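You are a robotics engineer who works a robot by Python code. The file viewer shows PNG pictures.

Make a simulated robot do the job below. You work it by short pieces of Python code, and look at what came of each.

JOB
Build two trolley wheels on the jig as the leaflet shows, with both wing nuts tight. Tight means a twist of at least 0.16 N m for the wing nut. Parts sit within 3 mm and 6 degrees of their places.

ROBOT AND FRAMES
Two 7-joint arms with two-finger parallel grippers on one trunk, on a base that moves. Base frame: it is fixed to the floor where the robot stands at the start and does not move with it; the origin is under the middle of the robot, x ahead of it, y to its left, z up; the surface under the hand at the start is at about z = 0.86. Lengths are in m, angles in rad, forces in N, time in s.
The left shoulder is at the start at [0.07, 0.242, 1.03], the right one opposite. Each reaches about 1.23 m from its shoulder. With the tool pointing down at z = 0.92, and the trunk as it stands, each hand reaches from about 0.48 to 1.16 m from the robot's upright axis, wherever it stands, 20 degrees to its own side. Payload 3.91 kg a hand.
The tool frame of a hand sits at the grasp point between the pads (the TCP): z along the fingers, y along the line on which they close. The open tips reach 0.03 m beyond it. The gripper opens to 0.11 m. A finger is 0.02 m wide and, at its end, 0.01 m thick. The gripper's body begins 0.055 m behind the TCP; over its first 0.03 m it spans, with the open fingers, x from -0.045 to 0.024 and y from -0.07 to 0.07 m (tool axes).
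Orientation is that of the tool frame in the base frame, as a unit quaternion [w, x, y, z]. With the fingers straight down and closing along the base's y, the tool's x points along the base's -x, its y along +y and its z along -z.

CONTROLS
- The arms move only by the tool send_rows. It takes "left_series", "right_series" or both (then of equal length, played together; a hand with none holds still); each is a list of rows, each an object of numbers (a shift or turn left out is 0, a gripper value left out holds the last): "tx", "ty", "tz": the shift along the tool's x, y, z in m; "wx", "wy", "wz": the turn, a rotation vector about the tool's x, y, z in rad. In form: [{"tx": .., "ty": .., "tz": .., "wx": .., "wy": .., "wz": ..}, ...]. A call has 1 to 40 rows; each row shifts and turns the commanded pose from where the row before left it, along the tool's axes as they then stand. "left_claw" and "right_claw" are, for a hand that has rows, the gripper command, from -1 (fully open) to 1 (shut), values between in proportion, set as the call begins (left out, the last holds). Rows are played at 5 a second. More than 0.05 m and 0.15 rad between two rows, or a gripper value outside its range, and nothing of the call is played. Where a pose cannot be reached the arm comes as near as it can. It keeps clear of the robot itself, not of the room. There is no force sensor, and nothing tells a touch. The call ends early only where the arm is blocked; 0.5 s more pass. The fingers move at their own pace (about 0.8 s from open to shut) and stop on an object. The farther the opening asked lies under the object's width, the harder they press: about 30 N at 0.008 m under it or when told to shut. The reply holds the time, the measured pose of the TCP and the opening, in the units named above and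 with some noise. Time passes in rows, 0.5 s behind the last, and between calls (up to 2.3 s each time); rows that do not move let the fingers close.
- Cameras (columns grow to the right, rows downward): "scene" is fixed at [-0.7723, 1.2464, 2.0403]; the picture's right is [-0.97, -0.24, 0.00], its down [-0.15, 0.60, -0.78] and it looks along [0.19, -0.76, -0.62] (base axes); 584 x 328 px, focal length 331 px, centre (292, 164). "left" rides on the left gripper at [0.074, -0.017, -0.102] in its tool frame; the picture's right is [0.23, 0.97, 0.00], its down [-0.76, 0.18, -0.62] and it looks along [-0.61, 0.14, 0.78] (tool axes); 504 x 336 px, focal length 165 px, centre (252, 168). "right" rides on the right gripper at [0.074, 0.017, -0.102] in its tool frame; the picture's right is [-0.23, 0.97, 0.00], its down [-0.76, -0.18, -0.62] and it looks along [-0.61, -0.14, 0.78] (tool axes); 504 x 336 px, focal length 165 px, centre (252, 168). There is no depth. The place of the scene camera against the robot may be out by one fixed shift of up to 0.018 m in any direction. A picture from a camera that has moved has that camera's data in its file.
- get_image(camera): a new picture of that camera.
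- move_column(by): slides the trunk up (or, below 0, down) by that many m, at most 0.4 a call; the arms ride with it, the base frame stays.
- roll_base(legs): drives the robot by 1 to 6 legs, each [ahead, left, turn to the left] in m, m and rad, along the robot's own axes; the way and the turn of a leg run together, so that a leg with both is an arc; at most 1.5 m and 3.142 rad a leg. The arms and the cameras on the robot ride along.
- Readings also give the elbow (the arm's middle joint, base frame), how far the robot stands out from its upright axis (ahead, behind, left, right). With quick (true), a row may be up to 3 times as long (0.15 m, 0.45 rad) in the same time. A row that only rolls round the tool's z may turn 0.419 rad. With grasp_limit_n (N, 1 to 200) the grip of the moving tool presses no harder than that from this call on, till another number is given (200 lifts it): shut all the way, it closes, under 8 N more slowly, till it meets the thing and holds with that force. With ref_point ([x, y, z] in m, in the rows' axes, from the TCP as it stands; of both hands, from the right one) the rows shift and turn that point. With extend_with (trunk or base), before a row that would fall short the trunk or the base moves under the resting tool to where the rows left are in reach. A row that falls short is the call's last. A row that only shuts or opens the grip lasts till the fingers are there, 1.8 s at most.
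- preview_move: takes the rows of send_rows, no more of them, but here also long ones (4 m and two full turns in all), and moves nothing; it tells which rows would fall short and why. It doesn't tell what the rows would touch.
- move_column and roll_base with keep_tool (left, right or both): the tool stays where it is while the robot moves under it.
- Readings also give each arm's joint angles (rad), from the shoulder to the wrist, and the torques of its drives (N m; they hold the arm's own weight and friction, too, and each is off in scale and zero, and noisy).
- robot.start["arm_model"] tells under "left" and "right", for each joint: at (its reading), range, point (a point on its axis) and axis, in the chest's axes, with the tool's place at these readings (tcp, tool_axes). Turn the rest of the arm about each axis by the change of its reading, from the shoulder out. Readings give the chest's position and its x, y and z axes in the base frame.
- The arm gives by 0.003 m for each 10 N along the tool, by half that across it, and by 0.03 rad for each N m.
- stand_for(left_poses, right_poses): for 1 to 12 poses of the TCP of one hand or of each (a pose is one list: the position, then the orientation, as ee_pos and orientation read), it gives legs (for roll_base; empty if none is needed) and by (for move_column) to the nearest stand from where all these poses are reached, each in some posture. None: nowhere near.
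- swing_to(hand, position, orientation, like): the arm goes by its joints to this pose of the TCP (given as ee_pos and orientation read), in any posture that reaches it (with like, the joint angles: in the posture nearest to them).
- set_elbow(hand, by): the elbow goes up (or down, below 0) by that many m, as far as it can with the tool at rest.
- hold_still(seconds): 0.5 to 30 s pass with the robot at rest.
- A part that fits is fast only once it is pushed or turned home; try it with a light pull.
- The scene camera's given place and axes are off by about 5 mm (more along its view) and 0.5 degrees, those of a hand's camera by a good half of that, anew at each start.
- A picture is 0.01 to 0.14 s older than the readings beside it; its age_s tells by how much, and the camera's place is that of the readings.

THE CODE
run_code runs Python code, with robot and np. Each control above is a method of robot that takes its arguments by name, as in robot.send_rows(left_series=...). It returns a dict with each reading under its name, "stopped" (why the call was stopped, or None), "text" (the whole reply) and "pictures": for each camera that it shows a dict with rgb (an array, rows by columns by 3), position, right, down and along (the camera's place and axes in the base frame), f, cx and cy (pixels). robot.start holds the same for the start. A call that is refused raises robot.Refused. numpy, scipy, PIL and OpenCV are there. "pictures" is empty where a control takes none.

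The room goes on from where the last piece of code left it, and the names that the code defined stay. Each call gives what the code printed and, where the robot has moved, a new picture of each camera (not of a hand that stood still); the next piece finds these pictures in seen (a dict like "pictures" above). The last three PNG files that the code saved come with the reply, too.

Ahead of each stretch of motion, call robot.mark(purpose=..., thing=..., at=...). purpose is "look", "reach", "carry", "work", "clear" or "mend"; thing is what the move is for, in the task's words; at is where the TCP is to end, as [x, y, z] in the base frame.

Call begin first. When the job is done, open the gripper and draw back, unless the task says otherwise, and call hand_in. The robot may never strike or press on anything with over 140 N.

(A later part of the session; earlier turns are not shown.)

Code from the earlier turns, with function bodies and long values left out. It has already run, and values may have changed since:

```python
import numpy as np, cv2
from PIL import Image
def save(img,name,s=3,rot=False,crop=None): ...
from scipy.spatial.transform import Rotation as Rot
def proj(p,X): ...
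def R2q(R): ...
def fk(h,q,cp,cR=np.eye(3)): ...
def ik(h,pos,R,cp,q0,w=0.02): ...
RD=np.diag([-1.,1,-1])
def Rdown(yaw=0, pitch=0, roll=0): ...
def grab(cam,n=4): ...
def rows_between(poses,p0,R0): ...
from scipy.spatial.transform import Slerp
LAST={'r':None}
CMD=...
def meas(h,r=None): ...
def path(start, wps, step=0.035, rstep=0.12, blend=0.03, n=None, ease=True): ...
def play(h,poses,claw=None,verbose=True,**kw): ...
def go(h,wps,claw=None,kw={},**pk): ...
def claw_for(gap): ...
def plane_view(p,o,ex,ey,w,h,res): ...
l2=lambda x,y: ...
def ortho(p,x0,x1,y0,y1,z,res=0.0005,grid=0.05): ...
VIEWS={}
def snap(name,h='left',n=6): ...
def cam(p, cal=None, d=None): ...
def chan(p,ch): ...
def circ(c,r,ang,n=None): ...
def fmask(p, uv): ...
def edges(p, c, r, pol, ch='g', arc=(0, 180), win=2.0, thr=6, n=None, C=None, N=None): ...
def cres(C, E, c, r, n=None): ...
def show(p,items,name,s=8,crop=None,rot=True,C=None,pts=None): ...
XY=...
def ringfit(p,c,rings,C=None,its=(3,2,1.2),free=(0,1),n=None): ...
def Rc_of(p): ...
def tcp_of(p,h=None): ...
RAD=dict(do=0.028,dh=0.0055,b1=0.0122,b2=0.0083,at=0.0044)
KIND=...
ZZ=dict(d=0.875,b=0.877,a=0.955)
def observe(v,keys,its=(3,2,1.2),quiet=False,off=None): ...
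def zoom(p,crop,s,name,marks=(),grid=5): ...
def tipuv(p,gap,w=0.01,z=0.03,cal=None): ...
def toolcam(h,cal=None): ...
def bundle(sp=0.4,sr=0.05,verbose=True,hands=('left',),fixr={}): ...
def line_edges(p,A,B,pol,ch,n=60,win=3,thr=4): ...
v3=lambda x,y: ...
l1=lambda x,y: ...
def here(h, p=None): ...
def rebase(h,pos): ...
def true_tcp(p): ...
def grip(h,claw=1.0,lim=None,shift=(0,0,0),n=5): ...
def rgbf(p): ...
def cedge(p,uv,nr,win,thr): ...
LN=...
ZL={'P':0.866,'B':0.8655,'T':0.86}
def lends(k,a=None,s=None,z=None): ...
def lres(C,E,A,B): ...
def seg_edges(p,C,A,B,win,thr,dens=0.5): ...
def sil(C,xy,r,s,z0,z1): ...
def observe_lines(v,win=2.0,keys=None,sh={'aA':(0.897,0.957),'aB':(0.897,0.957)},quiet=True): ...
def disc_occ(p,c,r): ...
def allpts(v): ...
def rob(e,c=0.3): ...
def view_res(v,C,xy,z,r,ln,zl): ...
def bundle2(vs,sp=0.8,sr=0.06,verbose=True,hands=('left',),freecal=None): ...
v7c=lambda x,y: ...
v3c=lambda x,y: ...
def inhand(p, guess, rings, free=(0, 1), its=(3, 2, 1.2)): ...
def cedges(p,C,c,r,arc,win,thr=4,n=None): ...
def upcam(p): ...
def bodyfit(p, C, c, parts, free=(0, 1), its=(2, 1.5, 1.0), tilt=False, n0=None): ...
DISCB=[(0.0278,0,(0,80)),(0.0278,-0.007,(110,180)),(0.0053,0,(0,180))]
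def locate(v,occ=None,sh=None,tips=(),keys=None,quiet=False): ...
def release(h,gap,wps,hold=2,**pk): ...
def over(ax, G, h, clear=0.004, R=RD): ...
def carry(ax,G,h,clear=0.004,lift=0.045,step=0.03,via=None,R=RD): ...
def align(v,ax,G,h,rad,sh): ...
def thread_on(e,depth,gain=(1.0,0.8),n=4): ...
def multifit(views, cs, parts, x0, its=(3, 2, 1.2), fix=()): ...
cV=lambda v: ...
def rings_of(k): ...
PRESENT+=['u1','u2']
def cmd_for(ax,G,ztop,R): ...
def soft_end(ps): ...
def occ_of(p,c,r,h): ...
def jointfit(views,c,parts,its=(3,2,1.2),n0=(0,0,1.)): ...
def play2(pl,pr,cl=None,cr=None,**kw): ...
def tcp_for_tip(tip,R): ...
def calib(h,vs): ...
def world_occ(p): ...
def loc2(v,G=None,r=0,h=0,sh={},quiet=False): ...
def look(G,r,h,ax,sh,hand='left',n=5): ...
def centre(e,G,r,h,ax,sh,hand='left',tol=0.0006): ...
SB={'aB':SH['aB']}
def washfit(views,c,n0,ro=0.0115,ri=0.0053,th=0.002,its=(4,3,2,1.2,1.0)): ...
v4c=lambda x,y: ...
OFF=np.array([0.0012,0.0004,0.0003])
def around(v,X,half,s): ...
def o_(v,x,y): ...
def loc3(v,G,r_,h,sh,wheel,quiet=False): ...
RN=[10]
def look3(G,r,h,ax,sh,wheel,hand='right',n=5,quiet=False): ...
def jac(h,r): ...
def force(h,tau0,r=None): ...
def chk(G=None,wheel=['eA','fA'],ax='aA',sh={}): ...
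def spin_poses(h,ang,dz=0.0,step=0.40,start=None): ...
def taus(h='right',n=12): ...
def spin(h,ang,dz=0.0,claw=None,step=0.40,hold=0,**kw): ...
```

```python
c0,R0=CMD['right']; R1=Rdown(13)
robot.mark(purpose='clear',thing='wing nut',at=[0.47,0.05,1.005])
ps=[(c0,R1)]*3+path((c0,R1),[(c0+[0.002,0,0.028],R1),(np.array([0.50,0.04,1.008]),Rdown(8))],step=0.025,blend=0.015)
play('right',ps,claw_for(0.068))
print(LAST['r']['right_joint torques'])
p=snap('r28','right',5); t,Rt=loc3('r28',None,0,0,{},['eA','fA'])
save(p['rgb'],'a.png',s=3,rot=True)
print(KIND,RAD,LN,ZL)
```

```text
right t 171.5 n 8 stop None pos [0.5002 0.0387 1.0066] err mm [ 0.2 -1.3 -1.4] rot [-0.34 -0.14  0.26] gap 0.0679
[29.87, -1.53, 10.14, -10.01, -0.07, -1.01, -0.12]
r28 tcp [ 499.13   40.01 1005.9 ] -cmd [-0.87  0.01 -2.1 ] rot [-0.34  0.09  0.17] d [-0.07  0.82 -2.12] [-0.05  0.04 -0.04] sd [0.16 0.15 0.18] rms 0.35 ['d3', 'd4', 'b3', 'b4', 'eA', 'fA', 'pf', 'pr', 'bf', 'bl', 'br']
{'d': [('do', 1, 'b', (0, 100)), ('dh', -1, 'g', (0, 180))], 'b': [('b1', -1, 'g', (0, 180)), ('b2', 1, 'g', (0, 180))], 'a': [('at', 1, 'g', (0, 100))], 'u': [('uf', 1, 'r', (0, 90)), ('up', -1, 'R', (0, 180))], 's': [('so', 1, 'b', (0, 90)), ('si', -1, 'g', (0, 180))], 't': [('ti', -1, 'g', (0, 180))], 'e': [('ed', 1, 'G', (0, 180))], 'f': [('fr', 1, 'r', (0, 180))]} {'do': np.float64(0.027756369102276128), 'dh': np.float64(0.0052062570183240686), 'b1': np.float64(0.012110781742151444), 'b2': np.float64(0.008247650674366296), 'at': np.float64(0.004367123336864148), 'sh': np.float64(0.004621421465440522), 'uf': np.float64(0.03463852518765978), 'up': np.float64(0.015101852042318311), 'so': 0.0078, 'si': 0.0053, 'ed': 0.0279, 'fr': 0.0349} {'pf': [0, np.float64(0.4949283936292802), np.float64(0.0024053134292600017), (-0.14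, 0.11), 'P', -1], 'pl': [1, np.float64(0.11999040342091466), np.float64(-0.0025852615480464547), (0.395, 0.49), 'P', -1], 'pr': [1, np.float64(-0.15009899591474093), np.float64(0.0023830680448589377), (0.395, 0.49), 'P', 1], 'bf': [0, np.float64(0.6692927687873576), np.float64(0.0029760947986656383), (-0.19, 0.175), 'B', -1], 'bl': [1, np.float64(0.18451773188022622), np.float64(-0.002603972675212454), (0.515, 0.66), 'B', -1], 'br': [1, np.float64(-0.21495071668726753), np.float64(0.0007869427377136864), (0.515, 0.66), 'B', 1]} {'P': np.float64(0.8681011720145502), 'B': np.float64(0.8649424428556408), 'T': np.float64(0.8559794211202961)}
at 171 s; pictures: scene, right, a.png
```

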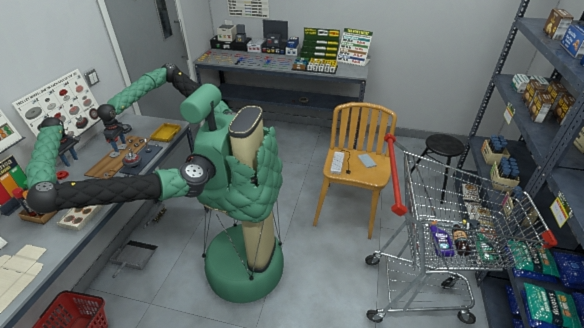

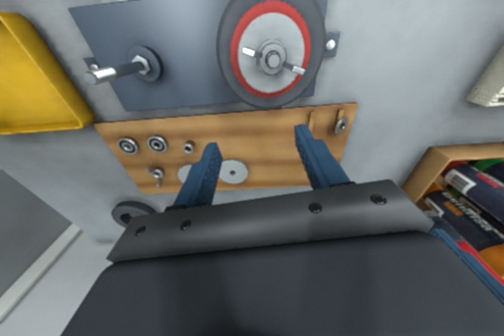

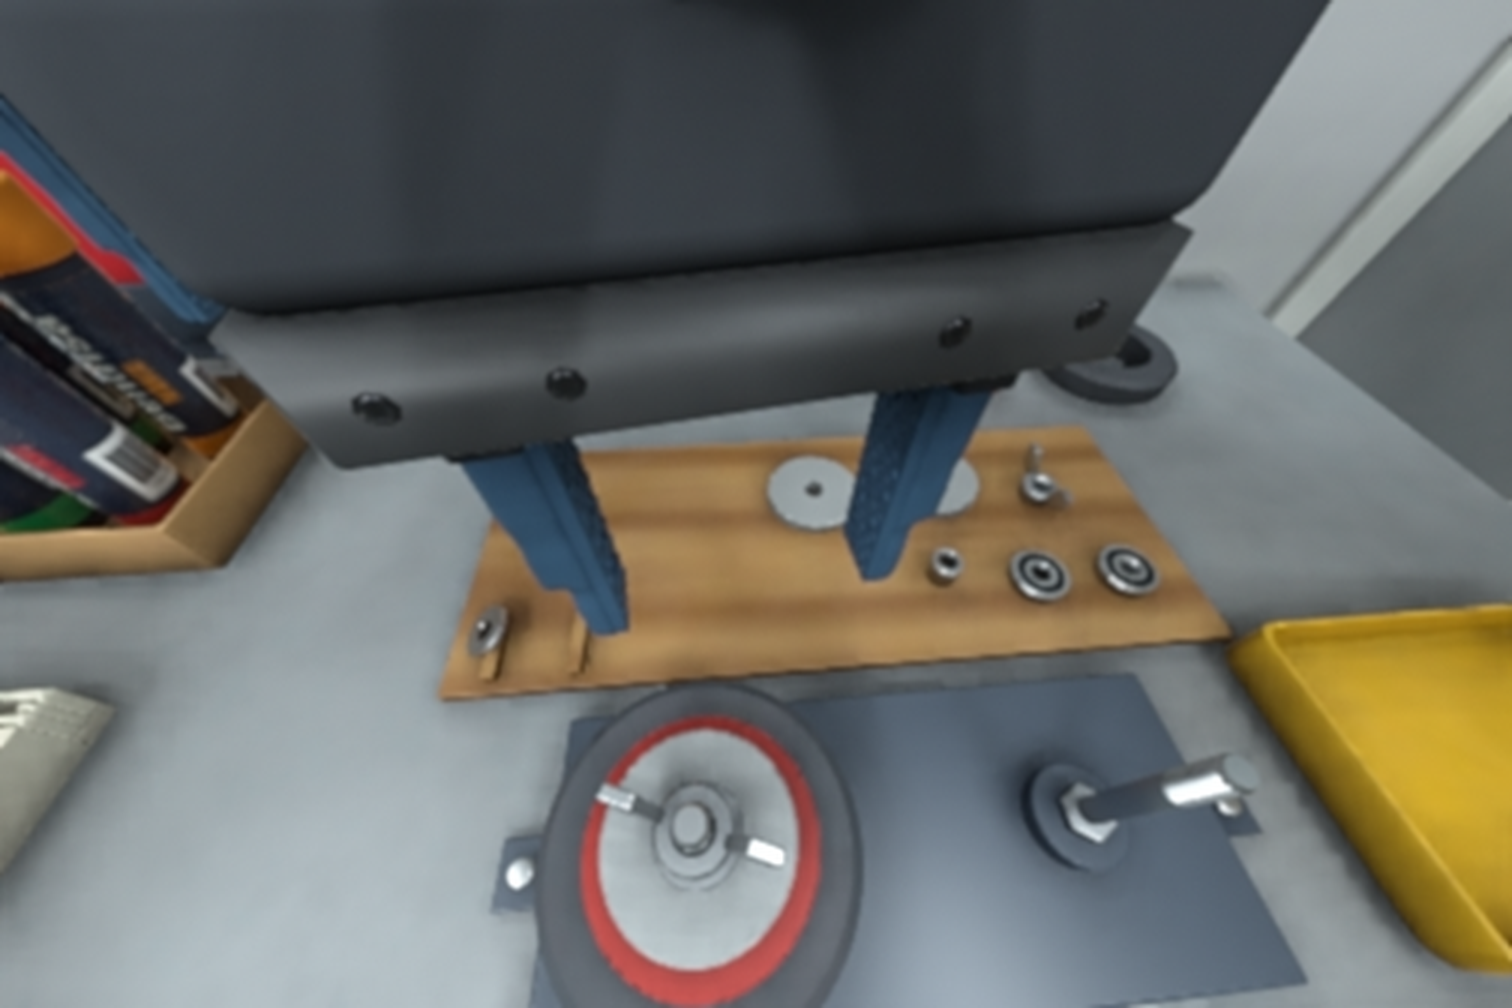

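```python
tiles=[]
for v in ('r28','r27','r24','r23','v46','v39'):
    p=VIEWS[v]; C=cam(p); X=np.r_[XY['aB'],ZZ['a']]; u=proj(C,X).astype(int)
    x0=int(np.clip(u[0]-22,0,460)); y0=int(np.clip(u[1]-22,0,292))
    show(p,[(X,RAD['at']),(X-[0,0,0.024],RAD['sh'])],'t.png',s=12,crop=(x0,y0,x0+44,y0+44)); im=np.array(Image.open('t.png')); cv2.putText(im,v,(5,20),0,0.7,(255,255,0),2); tiles.append(im)
    c,n_,Es,m=bodyfit(p,C,X,[(RAD['at'],0,(0,110))]); print(v,None if c is None else (c*1000).round(2),m,[len(E) for E in Es])
    for s in (-1,1):
        A,B=sil(C,XY['aB'],RAD['sh'],s,0.897,0.957); E=seg_edges(p,C,A,B,2.5,4.0,1.0)
        if len(E)>5: print('   sil',s,len(E),np.median(lres(C,E,A,B)).round(2))
Image.fromarray(np.vstack([np.hstack(tiles[:3]),np.hstack(tiles[3:])])).save('a.png')
```

```text
r28 [439.93 -85.17 962.36] 0.1578164588224728 [20]
   sil -1 38 -0.21
   sil 1 35 -0.02
r27 [438.93 -85.44 962.36] 0.10918228352957436 [19]
   sil -1 30 -0.32
   sil 1 24 0.04
r24 [439.52 -84.44 962.36] 0.12325952788913119 [18]
   sil -1 22 2.07
   sil 1 34 2.02
r23 None None [0]
v46 [439.75 -85.85 962.36] 0.13996899917014385 [27]
   sil -1 48 0.07
   sil 1 59 -0.04
v39 [438.98 -86.04 962.36] 0.16511277344199501 [13]
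   sil -1 51 -0.07
   sil 1 53 -0.12
at 171 s; pictures: t.png, a.png
```

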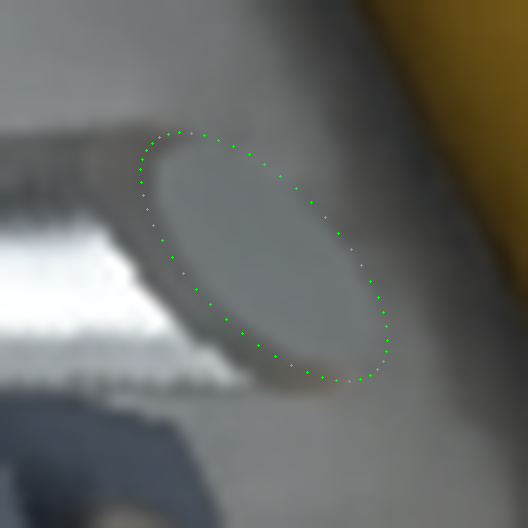

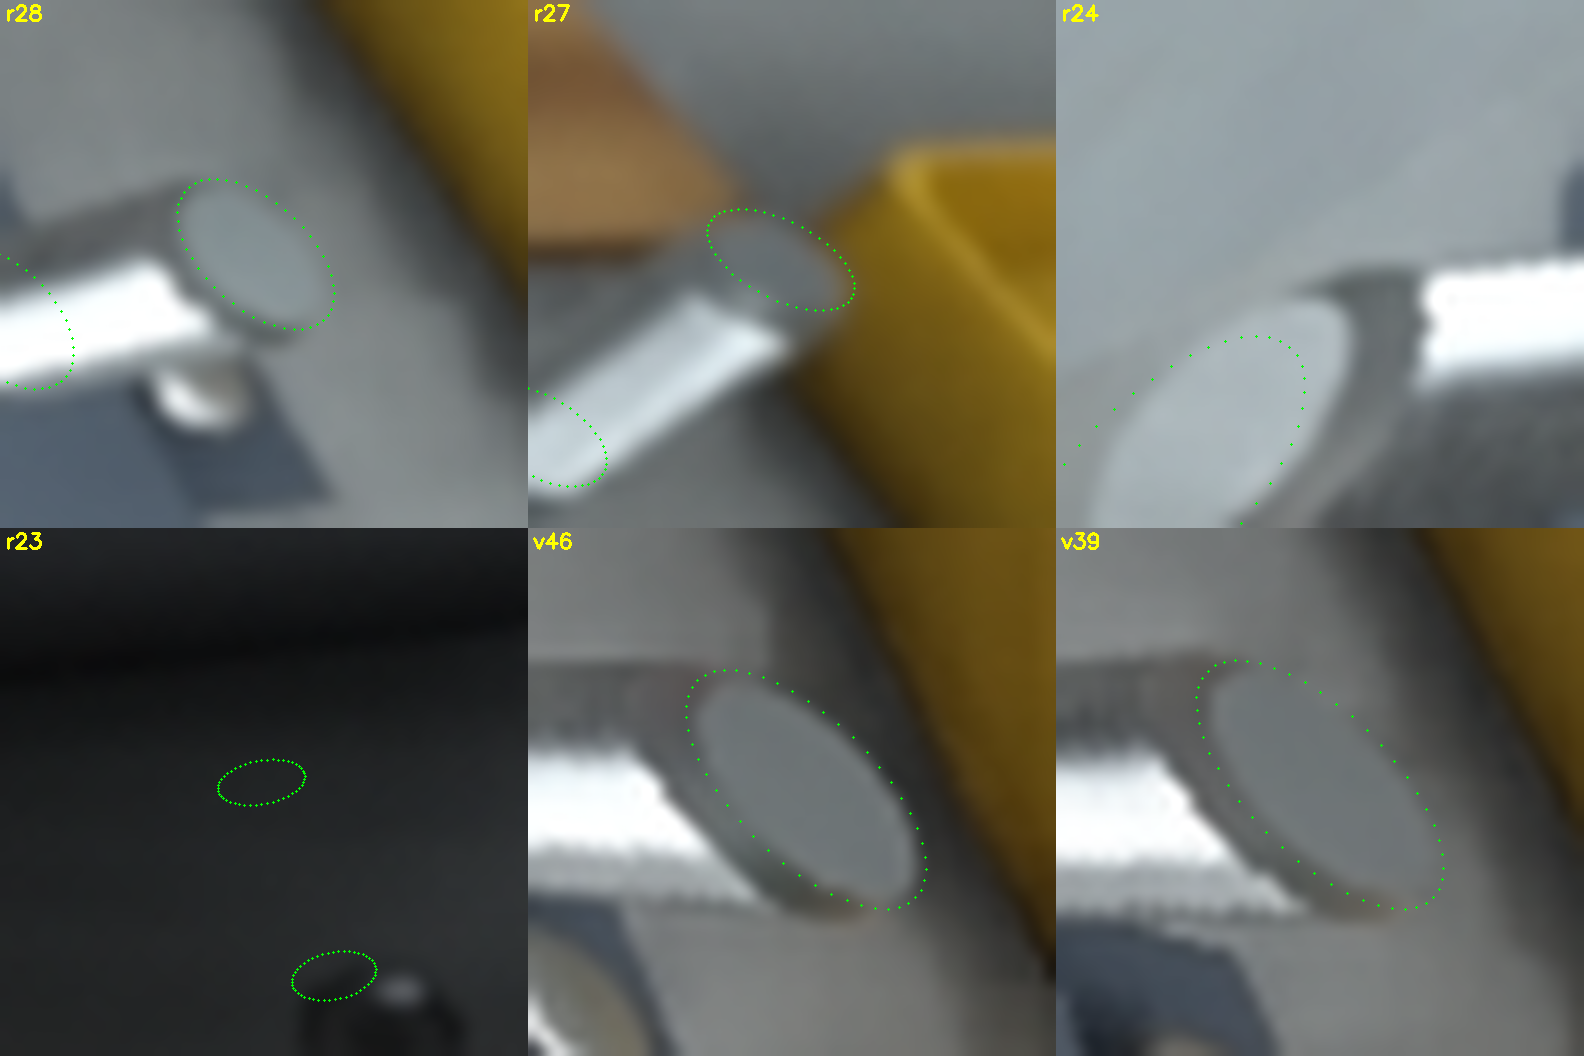

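```python
def rsnap(G=None,r=0,h=0,sh={},wheel=['eA','fA'],hand='right',n=5,quiet=False):
    v='r%d'%RN[0]; RN[0]+=1; p=snap(v,hand,n=n); t,Rt=loc3(v,G,r,h,sh,wheel,quiet=quiet); return p,t,Rt
RN[0]=29
robot.mark(purpose='reach',thing='grey disc',at=[0.6172,-0.0109,0.901])
tg=np.r_[XY['d3'],0.927]
ps=soft_end(path(CMD['right'],[(tg+[-0.012,0.005,0.02],RD),(tg,RD)],step=0.03,blend=0.02))
play('right',ps)
p,t,Rt=rsnap(wheel=[])
c,n_,Es,m=bodyfit(p,cam(p),np.r_[XY['d3'],ZZ['d']],DISCB); print(c*1000,m,'rel',(c-t)*1000)
show(p,[(c,0.0278),(c,0.0053)],'a.png',s=4,crop=(110,20,400,230))
```

```text
right t 173.3 n 8 stop None pos [ 0.6171 -0.0111  0.9268] err mm [-0.1 -0.2 -0.2] rot [-0.11  0.    0.23] gap 0.0679
r29 tcp [617.77  -9.17 927.46] -cmd [0.58 1.78 0.46] rot [-0.04  0.02  0.27] d [-1.27  0.46 -1.03] [0.06 0.03 0.01] sd [0.21 0.15 0.07] rms 0.25 ['d3', 'd4', 'b3', 'b4', 'bf', 'bl', 'br']
[617.1505 -10.867  872.9124] 0.1175601164547882 rel [ -0.6236  -1.6999 -54.5469]
at 173 s; pictures: scene, right, a.png
```

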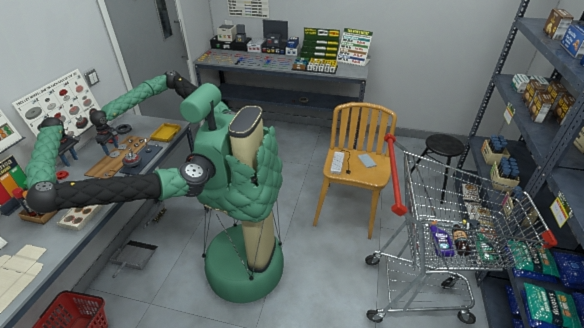

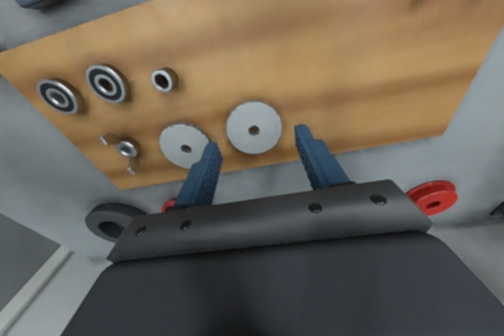

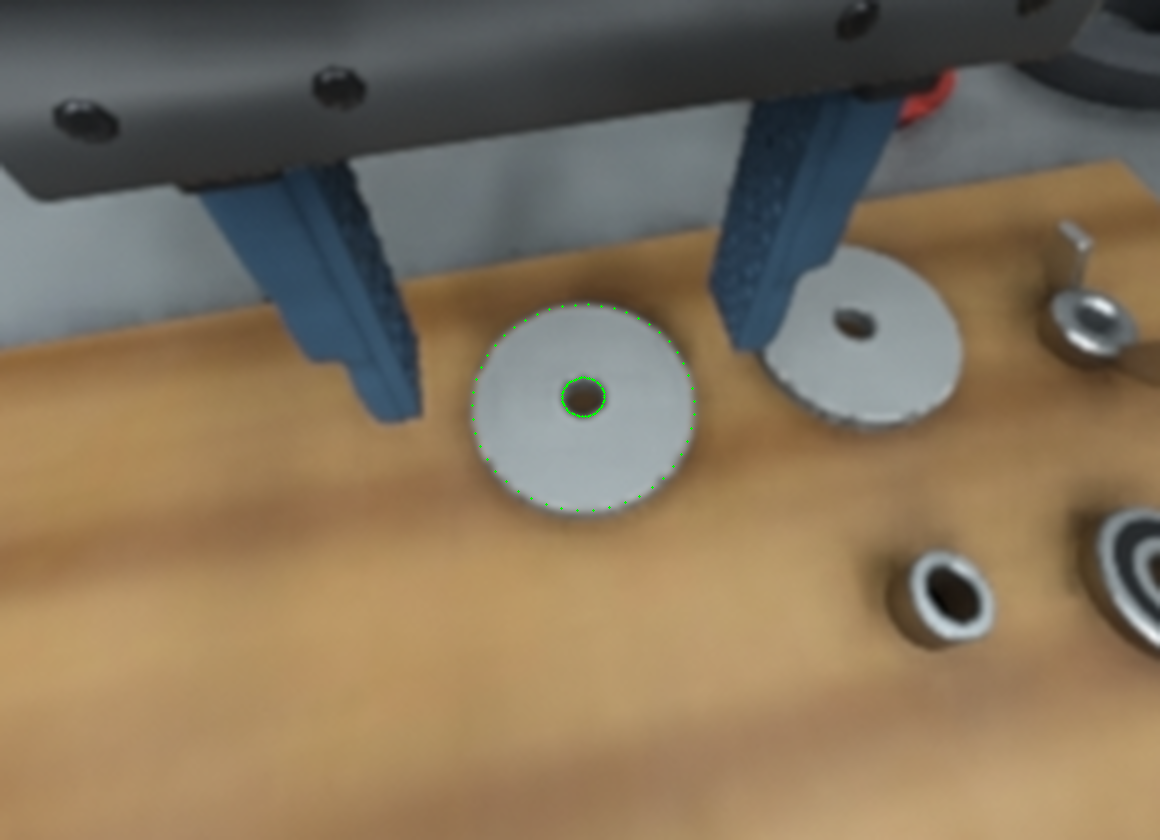

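```python
def down_to(h,tg,R=None,n=3):
    c0,R0=CMD[h]; R=R0 if R is None else R; fr={2:[0.7,1],3:[0.5,0.87,1],4:[0.35,0.7,0.92,1],5:[0.22,0.52,0.8,0.95,1]}[n]
    sl=Slerp([0,1],Rot.from_matrix([R0,R]))
    return play(h,[(c0+(np.array(tg)-c0)*np.array([min(1,1.5*f),min(1,1.5*f),f]),sl(min(1,1.5*f)).as_matrix()) for f in fr])
down_to('right',CMD['right'][0]+[-0.0006,-0.0012,-0.0255])
grip('right',1.0,20,n=3)
PRESENT.remove('d3')
p,t,Rt=rsnap(np.array([0,0,-0.029]),0.028,0.0075,wheel=[])
G0=RD@Rt.T@(np.r_[XY['d3'],ZZ['d']]-t)
G,n_,Es,m=bodyfit(p,upcam(p),G0,DISCB); print(G0*1000,G*1000,m, LAST['r']['right_joint torques'])
show(p,[(G,0.0278),(G,0.0053)],'a.png',s=6,crop=(180,70,340,200),C=upcam(p))
```

```text
right t 174.4 n 3 stop None pos [ 0.6179 -0.0134  0.901 ] err mm [ 1.3 -1.3 -0.5] rot [-0.11  0.    0.23] gap 0.0679
right t 175.5 n 3 stop None pos [ 0.618  -0.0135  0.9011] err mm [ 1.4 -1.4 -0.4] rot [-0.11 -0.23  0.23] gap 0.055
r30 tcp [617.71 -12.4  900.82] -cmd [ 1.12 -0.25 -0.68] rot [-0.1  -0.29  0.26] d [-1.07  0.64 -0.78] [ 0.1  -0.01 -0.03] sd [0.18 0.17 0.08] rms 0.22 ['d4', 'b3', 'b4', 'bf', 'bl', 'br']
[ -0.6481   1.503  -27.904 ] [  0.0083  -0.3019 -27.904 ] 0.10346491154070035 [32.54, -2.77, 10.81, -7.86, -0.13, -0.88, -0.33]
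at 176 s; pictures: scene, right, a.png
```

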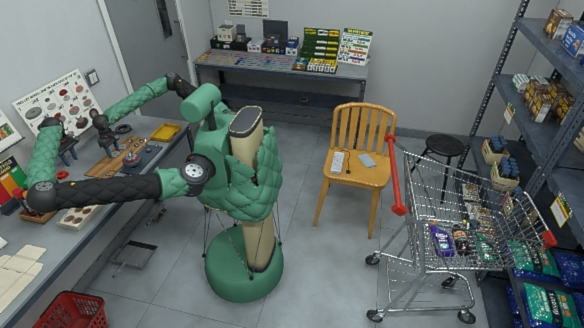

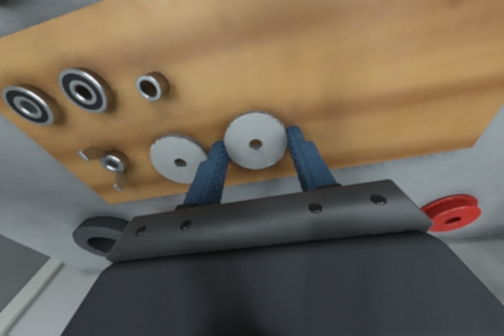

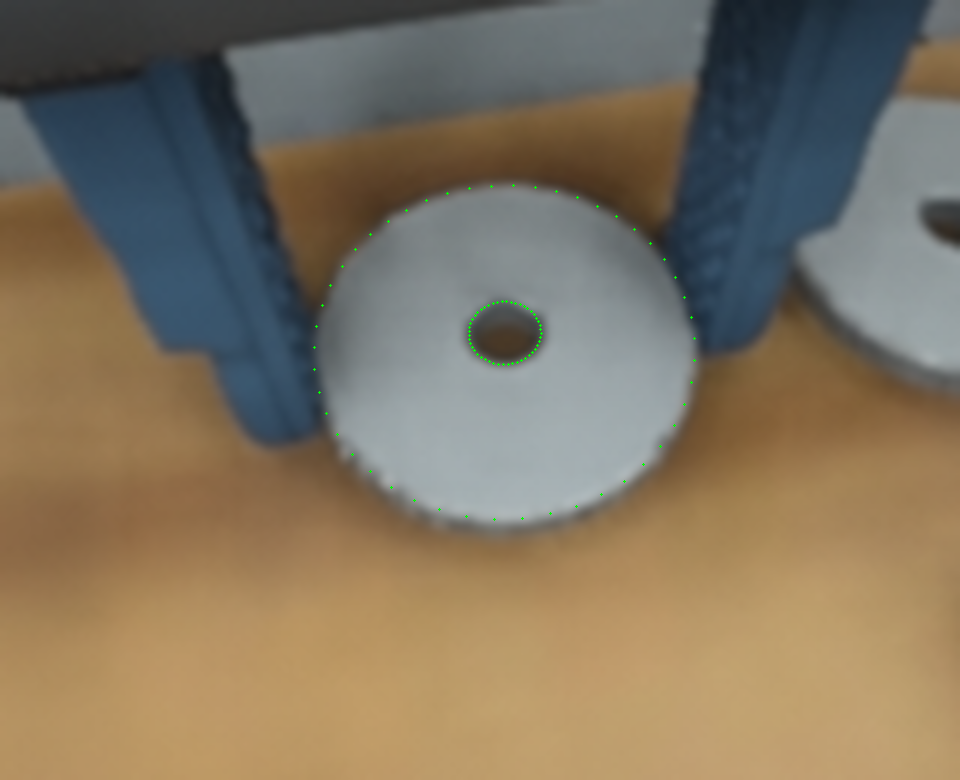

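```python
GD=G.copy()
robot.mark(purpose='carry',thing='grey disc',at=[0.4396,-0.086,0.921])
c0,R0=CMD['right']
ps=path(CMD['right'],[(c0+[-0.003,0,0.04],RD),(np.array([0.56,-0.045,0.995]),RD),(np.array([0.495,-0.074,1.014]),RD)],step=0.033,blend=0.03)
play('right',ps)
p,t,Rt=rsnap(GD,0.028,0.0075)
C=cam(p); X=np.r_[XY['aB'],ZZ['a']]; u=proj(C,X).astype(int)
c,n_,Es,m=bodyfit(p,C,X,[(0.0042,0,(0,180))]); print(c*1000,m)
for s in (-1,1):
    A,B=sil(C,XY['aB'],RAD['sh'],s,0.897,0.957); E=seg_edges(p,C,A,B,2.5,4.0,1.0)
    if len(E)>5: print('   sil',s,len(E),np.median(lres(C,E,A,B)).round(2))
show(p,[(X,RAD['at']),(np.r_[XY['aB'],0.8875],0.0047),(np.r_[XY['aB'],0.880],0.023)],'a.png',s=12,crop=(u[0]-40,u[1]-35,u[0]+40,u[1]+35))
G2,n_,Es,m=bodyfit(p,upcam(p),GD,DISCB); print(G2*1000,m)
```

```text
right t 177.4 n 7 stop None pos [ 0.4946 -0.0751  1.0115] err mm [-0.4 -1.1 -2.5] rot [-0.23 -0.34  0.23] gap 0.055
r31 tcp [ 493.19  -73.49 1012.86] -cmd [-1.81  0.51 -1.14] rot [-0.17 -0.48  0.24] d [-2.53  1.19 -1.01] [-0.03 -0.11  0.01] sd [0.23 0.18 0.15] rms 0.35 ['b4', 'eA', 'fA', 'pf', 'pr', 'bf', 'bl', 'br']
[439.2235 -86.4767 962.3635] 0.1214461299292419
   sil -1 8 0.3
[ -0.0673  -0.1574 -27.904 ] 0.169108260306477
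at 177 s; pictures: scene, right, a.png
```

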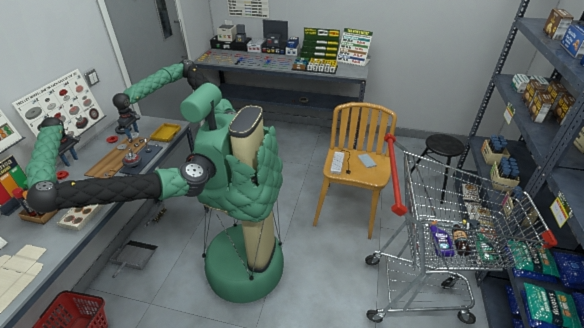

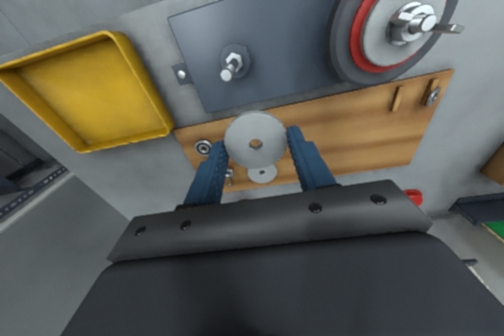

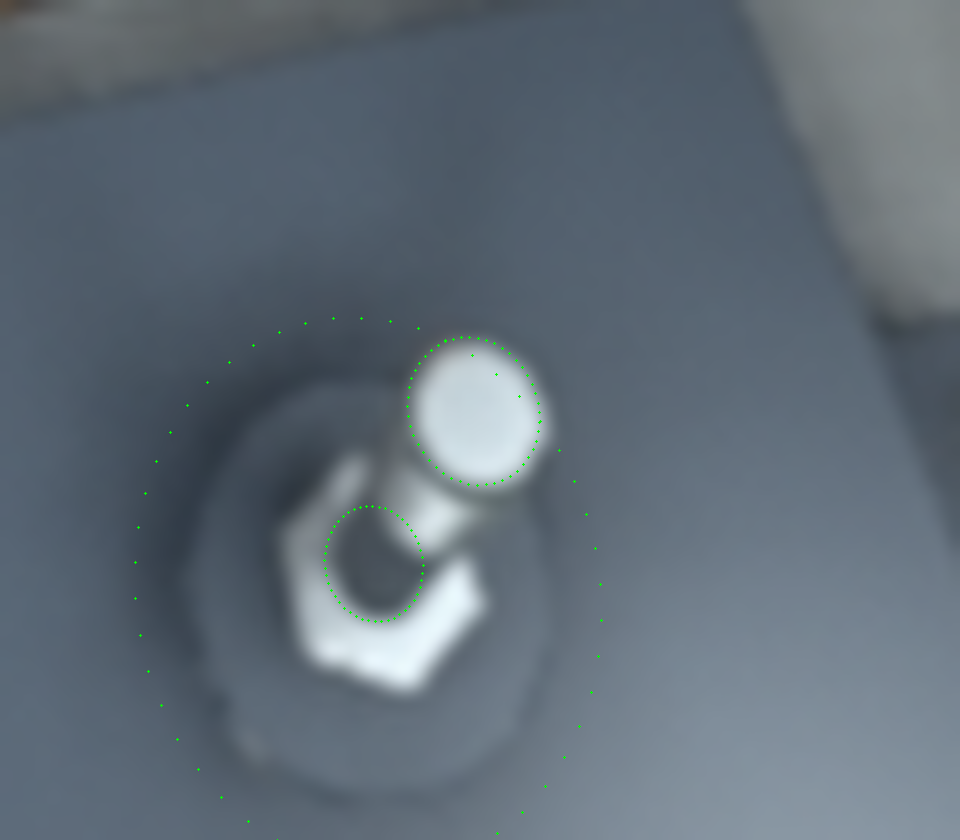

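```python
XY['aB']=(0.4394,-0.0864); GD=np.array([0,-0.0002,-0.0279])
OFFH={'right':np.array([0.0002,0.0,-0.0005]),'left':OFF}
def overh(hand,ax,G,h,clear=0.004,R=RD): return np.r_[XY[ax],ZZ['a']+clear]-R@RD@(G-[0,0,h])-OFFH[hand]
def lookB(G,r,h,hand='right',sh=None,wheel=['eA','fA']):
    e,p,t,Rt=look3(G,r,h,'aB',SB if sh is None else sh,wheel,hand); return e,p,t,Rt
def centreB(e,G,r,h,hand='right',tol=0.0006,sh=None,wheel=['eA','fA']):
    for i in range(3):
        if np.hypot(*e[:2])<tol: break
        c0,R0=CMD[hand]; play(hand,[(c0-[0.8*e[0],0.8*e[1],max(0,min(0.001,e[2]-0.003))],R0)]*2)
        e,p,t,Rt=lookB(G,r,h,hand,sh,wheel)
    return e
def thr(e,depth,hand='right',gain=(0.9,0.8),n=4):
    c0,R0=CMD[hand]; d=-np.array([e[0]*gain[0],e[1]*gain[1],0]); tot=e[2]+depth
    fr=np.linspace(0,1,n+1)[1:]**1.5
    return play(hand,[(c0+d-[0,0,tot*f],R0) for f in fr])
tg=overh('right','aB',GD,0.0075)
ps=soft_end(path(CMD['right'],[(tg+[0.018,0.004,0.008],RD),(tg,RD)],step=0.025,blend=0.015))
play('right',ps)
e,p,t,Rt=lookB(GD,0.028,0.0075)
show(p,[(t+Rt@RD@GD,0.0278),(t+Rt@RD@GD,0.0053),(np.r_[XY['aB'],ZZ['a']],0.0044),(np.r_[XY['aB'],0.8875],0.0047)],'a.png',s=6,crop=(180,50,340,190))
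```

```text
right t 178.7 n 5 stop None pos [ 0.4405 -0.0873  1.0002] err mm [ 1.3 -1.1 -2.1] rot [-0.23 -0.34  0.23] gap 0.055
r32 tcp [ 440.26  -84.51 1000.34] -cmd [ 1.06  1.69 -1.92] rot [-0.33 -0.41  0.37] d [ 0.33  1.29 -0.38] [-0.19 -0.1   0.07] sd [0.42 0.28 0.2 ] rms 0.4 ['eA', 'fA', 'pf', 'pr', 'bl']
r32 hole-axle [1.06 1.53 2.58] [25.49, -8.68, 7.64, -11.53, -0.08, -0.86, -0.17]
at 179 s; pictures: scene, right, a.png
```

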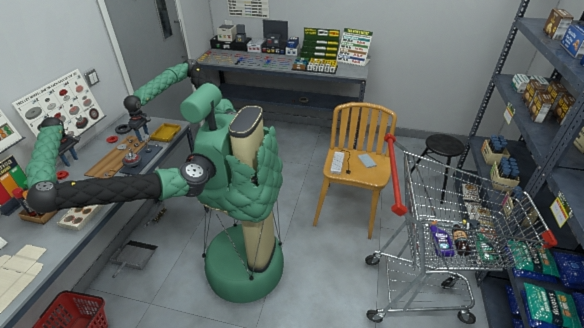

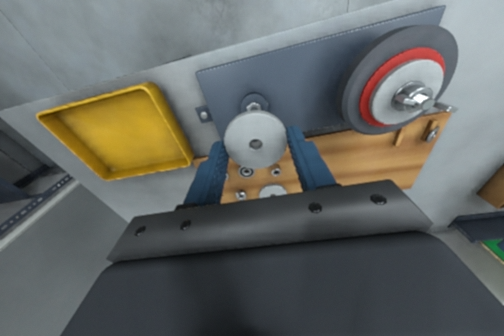

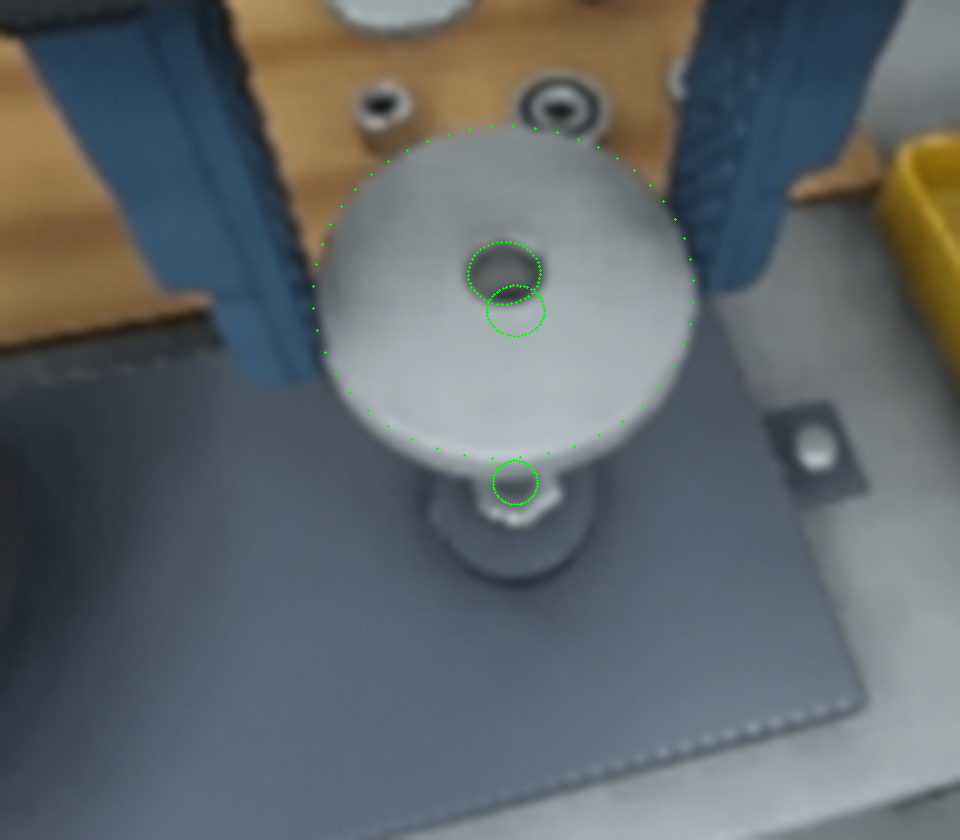

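```python
e=centreB(e,GD,0.028,0.0075)
if np.hypot(*e[:2])<0.0007:
    thr(e,0.006)
    e,p,t,Rt=lookB(GD,0.028,0.0075)
    G2,n_,Es,m=bodyfit(p,upcam(p),GD,DISCB[:2]); print(G2*1000,m)
    show(p,[(t+Rt@RD@GD,0.0278),(t+Rt@RD@GD,0.0053),(np.r_[XY['aB'],ZZ['a']],0.0044),(np.r_[XY['aB'],0.8875],0.0047)],'a.png',s=6,crop=(180,50,340,190))
```

```text
right t 179.5 n 2 stop None pos [ 0.4383 -0.0885  0.9994] err mm [-0.1 -1.1 -2.9] rot [-0.23 -0.34  0.23] gap 0.055
r33 tcp [ 438.64  -86.27 1000.7 ] -cmd [ 0.29  1.15 -1.57] rot [-0.26 -0.3   0.4 ] d [-0.61  0.97 -0.48] [-0.03 -0.05  0.11] sd [0.42 0.23 0.2 ] rms 0.42 ['eA', 'fA', 'pf', 'pr', 'bl']
r33 hole-axle [-0.61 -0.2   2.93] [24.41, -8.51, 9.05, -11.77, -0.01, -1.02, -0.22]
right t 180.0 n 2 stop None pos [ 0.4383 -0.0885  0.9994] err mm [-0.5 -1.2 -2.9] rot [-0.23 -0.34  0.23] gap 0.055
r34 tcp [ 438.72  -86.02 1000.55] -cmd [-0.12  1.25 -1.72] rot [-0.3  -0.33  0.41] d [-0.48  1.28 -0.67] [-0.07 -0.07  0.13] sd [0.47 0.26 0.2 ] rms 0.39 ['eA', 'fA', 'pf', 'pr', 'bl']
r34 hole-axle [-0.51  0.04  2.79] [25.19, -7.5, 9.7, -11.05, 0.0, -1.02, -0.18]
right t 181.3 n 4 stop None pos [ 0.4404 -0.0886  0.9916] err mm [ 1.1 -1.3 -1.9] rot [-0.11 -0.46  0.23] gap 0.055
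r35 tcp [439.25 -85.4  993.77] -cmd [-0.06  1.9   0.29] rot [-0.45 -0.55  0.37] d [-0.03  2.12  0.43] [-0.28 -0.14  0.12] sd [0.53 0.3  0.2 ] rms 0.44 ['eA', 'fA', 'pf', 'pr', 'bl']
r35 hole-axle [ 0.12  0.58 -3.99] [24.58, -7.56, 8.65, -9.4, 0.52, -0.75, -0.19]
[ -0.1352  -0.317  -27.9   ] 0.12865045825806426
at 181 s; pictures: scene, right, a.png
```

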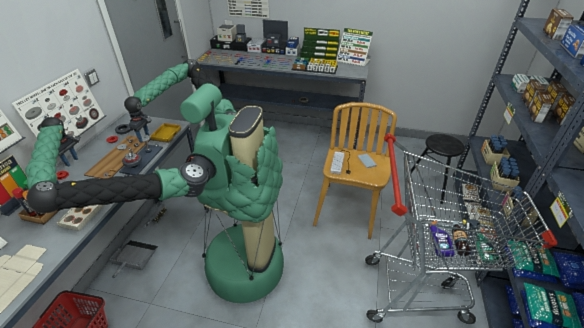

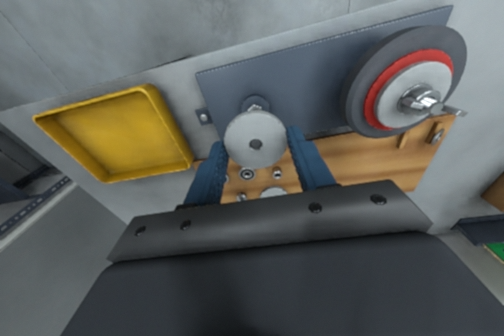

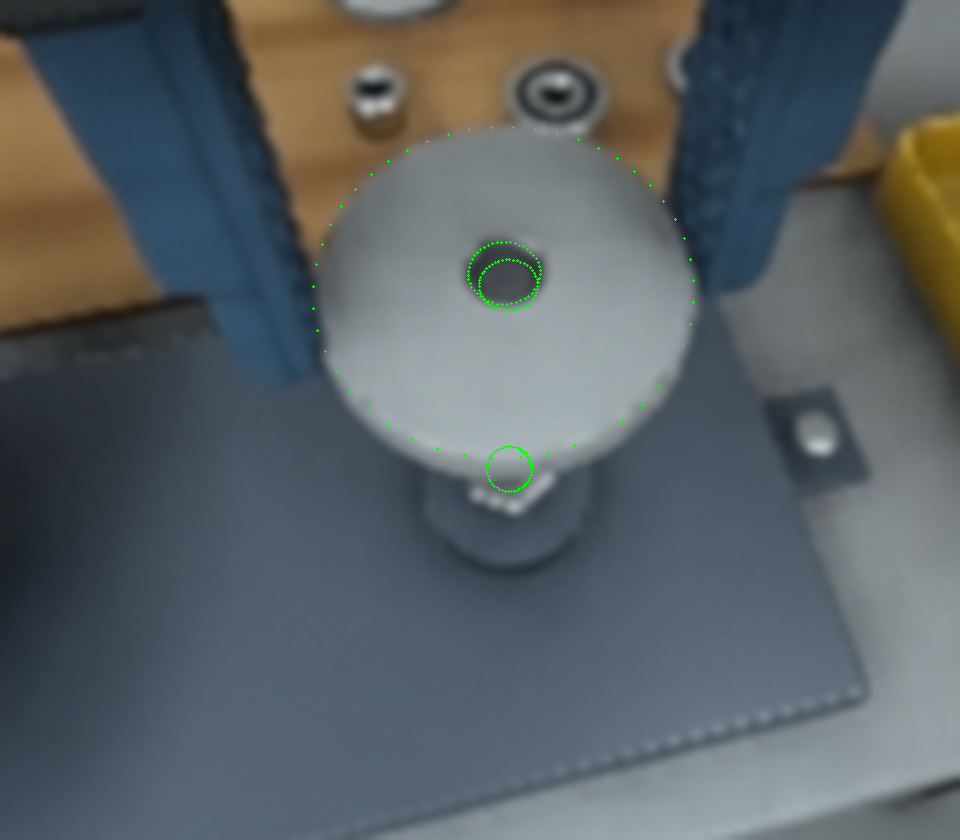

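```python
def slide(hand,z,dxy=(0,0),step=0.016):
    c0,R0=CMD[hand]; tg=np.array([c0[0]+dxy[0],c0[1]+dxy[1],z])
    return play(hand,soft_end(path(CMD[hand],[(tg,R0)],step=step)))
slide('right',0.9245,(0,-0.0004))
e,p,t,Rt=lookB(GD,0.028,0.0075)
G2,n_,Es,m=bodyfit(p,upcam(p),GD,DISCB[:2]); print(G2*1000,m,'disc top',(t+Rt@RD@GD))
show(p,[(t+Rt@RD@GD,0.0278),(t+Rt@RD@GD,0.0053),(np.r_[XY['aB'],ZZ['a']],0.0044)],'a.png',s=6,crop=(180,70,340,230))
```

```text
right t 182.9 n 7 stop None pos [ 0.4407 -0.0875  0.923 ] err mm [ 1.4  0.2 -1.5] rot [-0.23 -0.34  0.23] gap 0.055
r36 tcp [440.15 -86.58 923.96] -cmd [ 0.85  1.12 -0.54] rot [-0.32 -0.34  0.36] d [-0.65  1.41 -0.66] [-0.15  0.05  0.1 ] sd [0.26 0.18 0.1 ] rms 0.48 ['eA', 'fA', 'pf', 'pr', 'bl', 'aB']
r36 hole-axle [  0.92  -0.53 -73.8 ] [24.15, -6.53, 8.5, -7.34, -0.09, -0.77, -0.23]
[ -0.0157  -0.0873 -27.9   ] 0.13158472896969867 disc top [ 0.4403 -0.0869  0.8961]
at 183 s; pictures: scene, right, a.png
```

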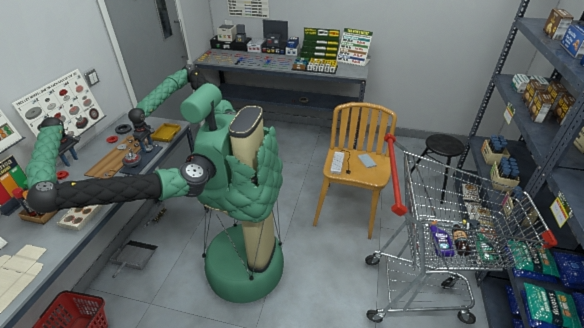

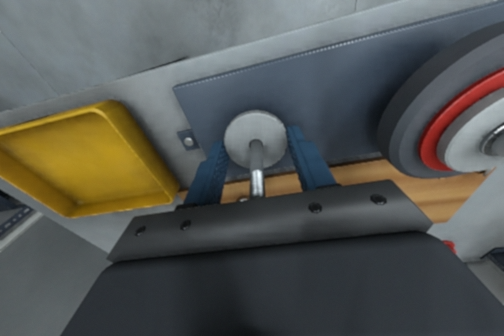

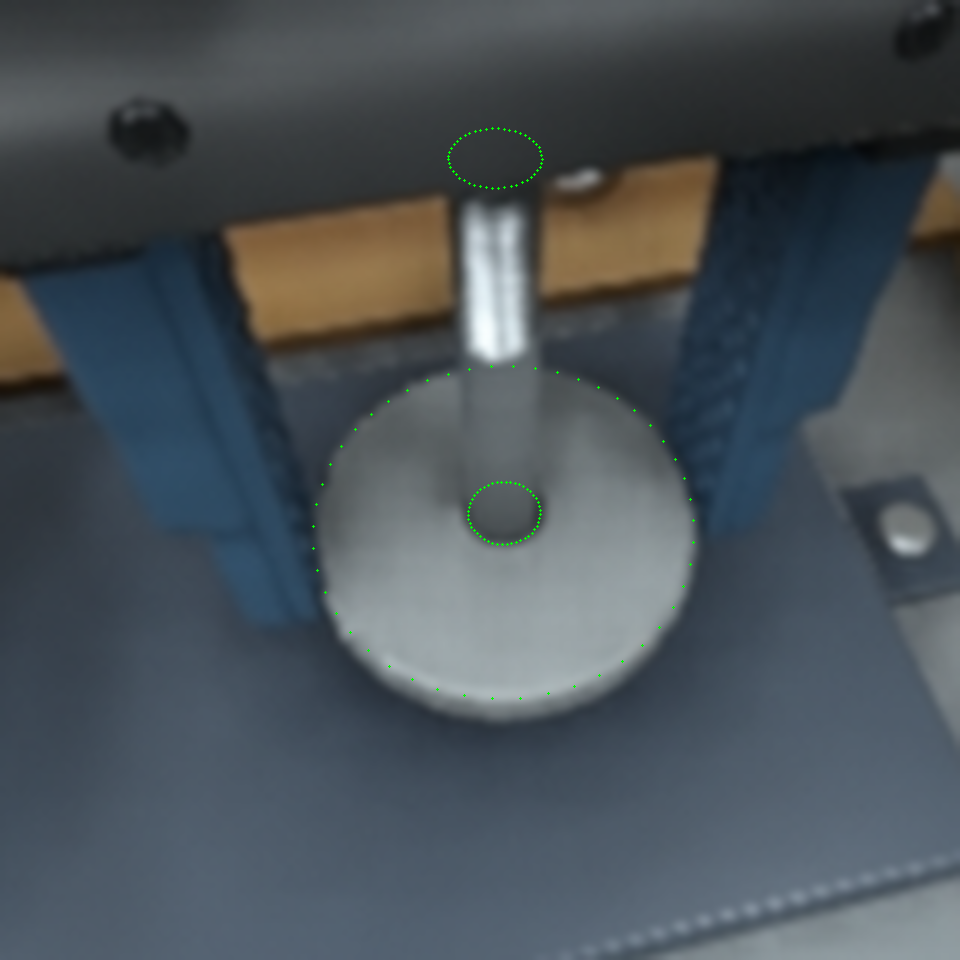

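```python
robot.mark(purpose='clear',thing='grey disc',at=[0.495,-0.10,0.947])
c0,R0=CMD['right']
release('right',0.068,[(c0+[0,0,0.02],RD),(np.array([0.475,-0.089,0.947]),RD),(np.array([0.497,-0.10,0.947]),RD)],step=0.025,blend=0.015)
p,t,Rt=rsnap(sh={})
c,n_,Es,m=bodyfit(p,cam(p),np.r_[XY['aB'],0.895],[(0.0278,0,(0,180))],free=(0,1,2)); print('disc',c*1000,m)
show(p,[(c,0.0278)],'a.png',s=4,crop=(130,0,400,200))
robot.mark(purpose='reach',thing='bearing',at=[0.5479,-0.1743,0.9])
tg=np.r_[XY['b4'],0.923]+[0,-0.001,0]
play('right',soft_end(path(CMD['right'],[(tg+[-0.008,0.008,0.014],RD),(tg,RD)],step=0.028,blend=0.02)),claw_for(0.041))
p,t,Rt=rsnap(wheel=[])
c,Es,m=ringfit(p,np.r_[XY['b4'],ZZ['b']],rings_of('b4')); print(c*1000,m,'rel',(c-t)*1000)
show(p,[(c,0.015),(c,RAD['b1'])],'b.png',s=5,crop=(150,40,370,210))
```

```text
right t 185.1 n 7 stop None pos [ 0.4974 -0.1012  0.944 ] err mm [ 0.4 -1.2 -3. ] rot [-0.11 -0.34  0.23] gap 0.068
r37 tcp [ 497.03 -100.4   944.76] -cmd [ 0.03 -0.4  -2.24] rot [-0.1  -0.17  0.15] d [ 0.17 -0.21  0.  ] [ 0.09 -0.01 -0.1 ] sd [0.21 0.28 0.27] rms 0.31 ['b3', 'pf', 'pr', 'bf', 'bl', 'br']
disc [440.0933 -86.9118 895.6495] 0.08881785882401481
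right t 187.3 n 6 stop None pos [ 0.549  -0.1752  0.9212] err mm [ 1.1  0.1 -1.8] rot [ 0.11 -0.23  0.  ] gap 0.0408
r38 tcp [ 547.43 -174.46  921.19] -cmd [-0.46  0.82 -1.81] rot [ 0.17 -0.33 -0.21] d [-1.59  0.32  0.01] [ 0.13 -0.01 -0.07] sd [0.19 0.27 0.22] rms 0.33 ['d4', 'b3', 'b4', 'bf', 'br']
[ 547.8847 -174.2966  874.576 ] 0.2032137160412561 rel [  0.4527   0.1628 -46.6147]
at 187 s; pictures: scene, right, a.png, b.png
```

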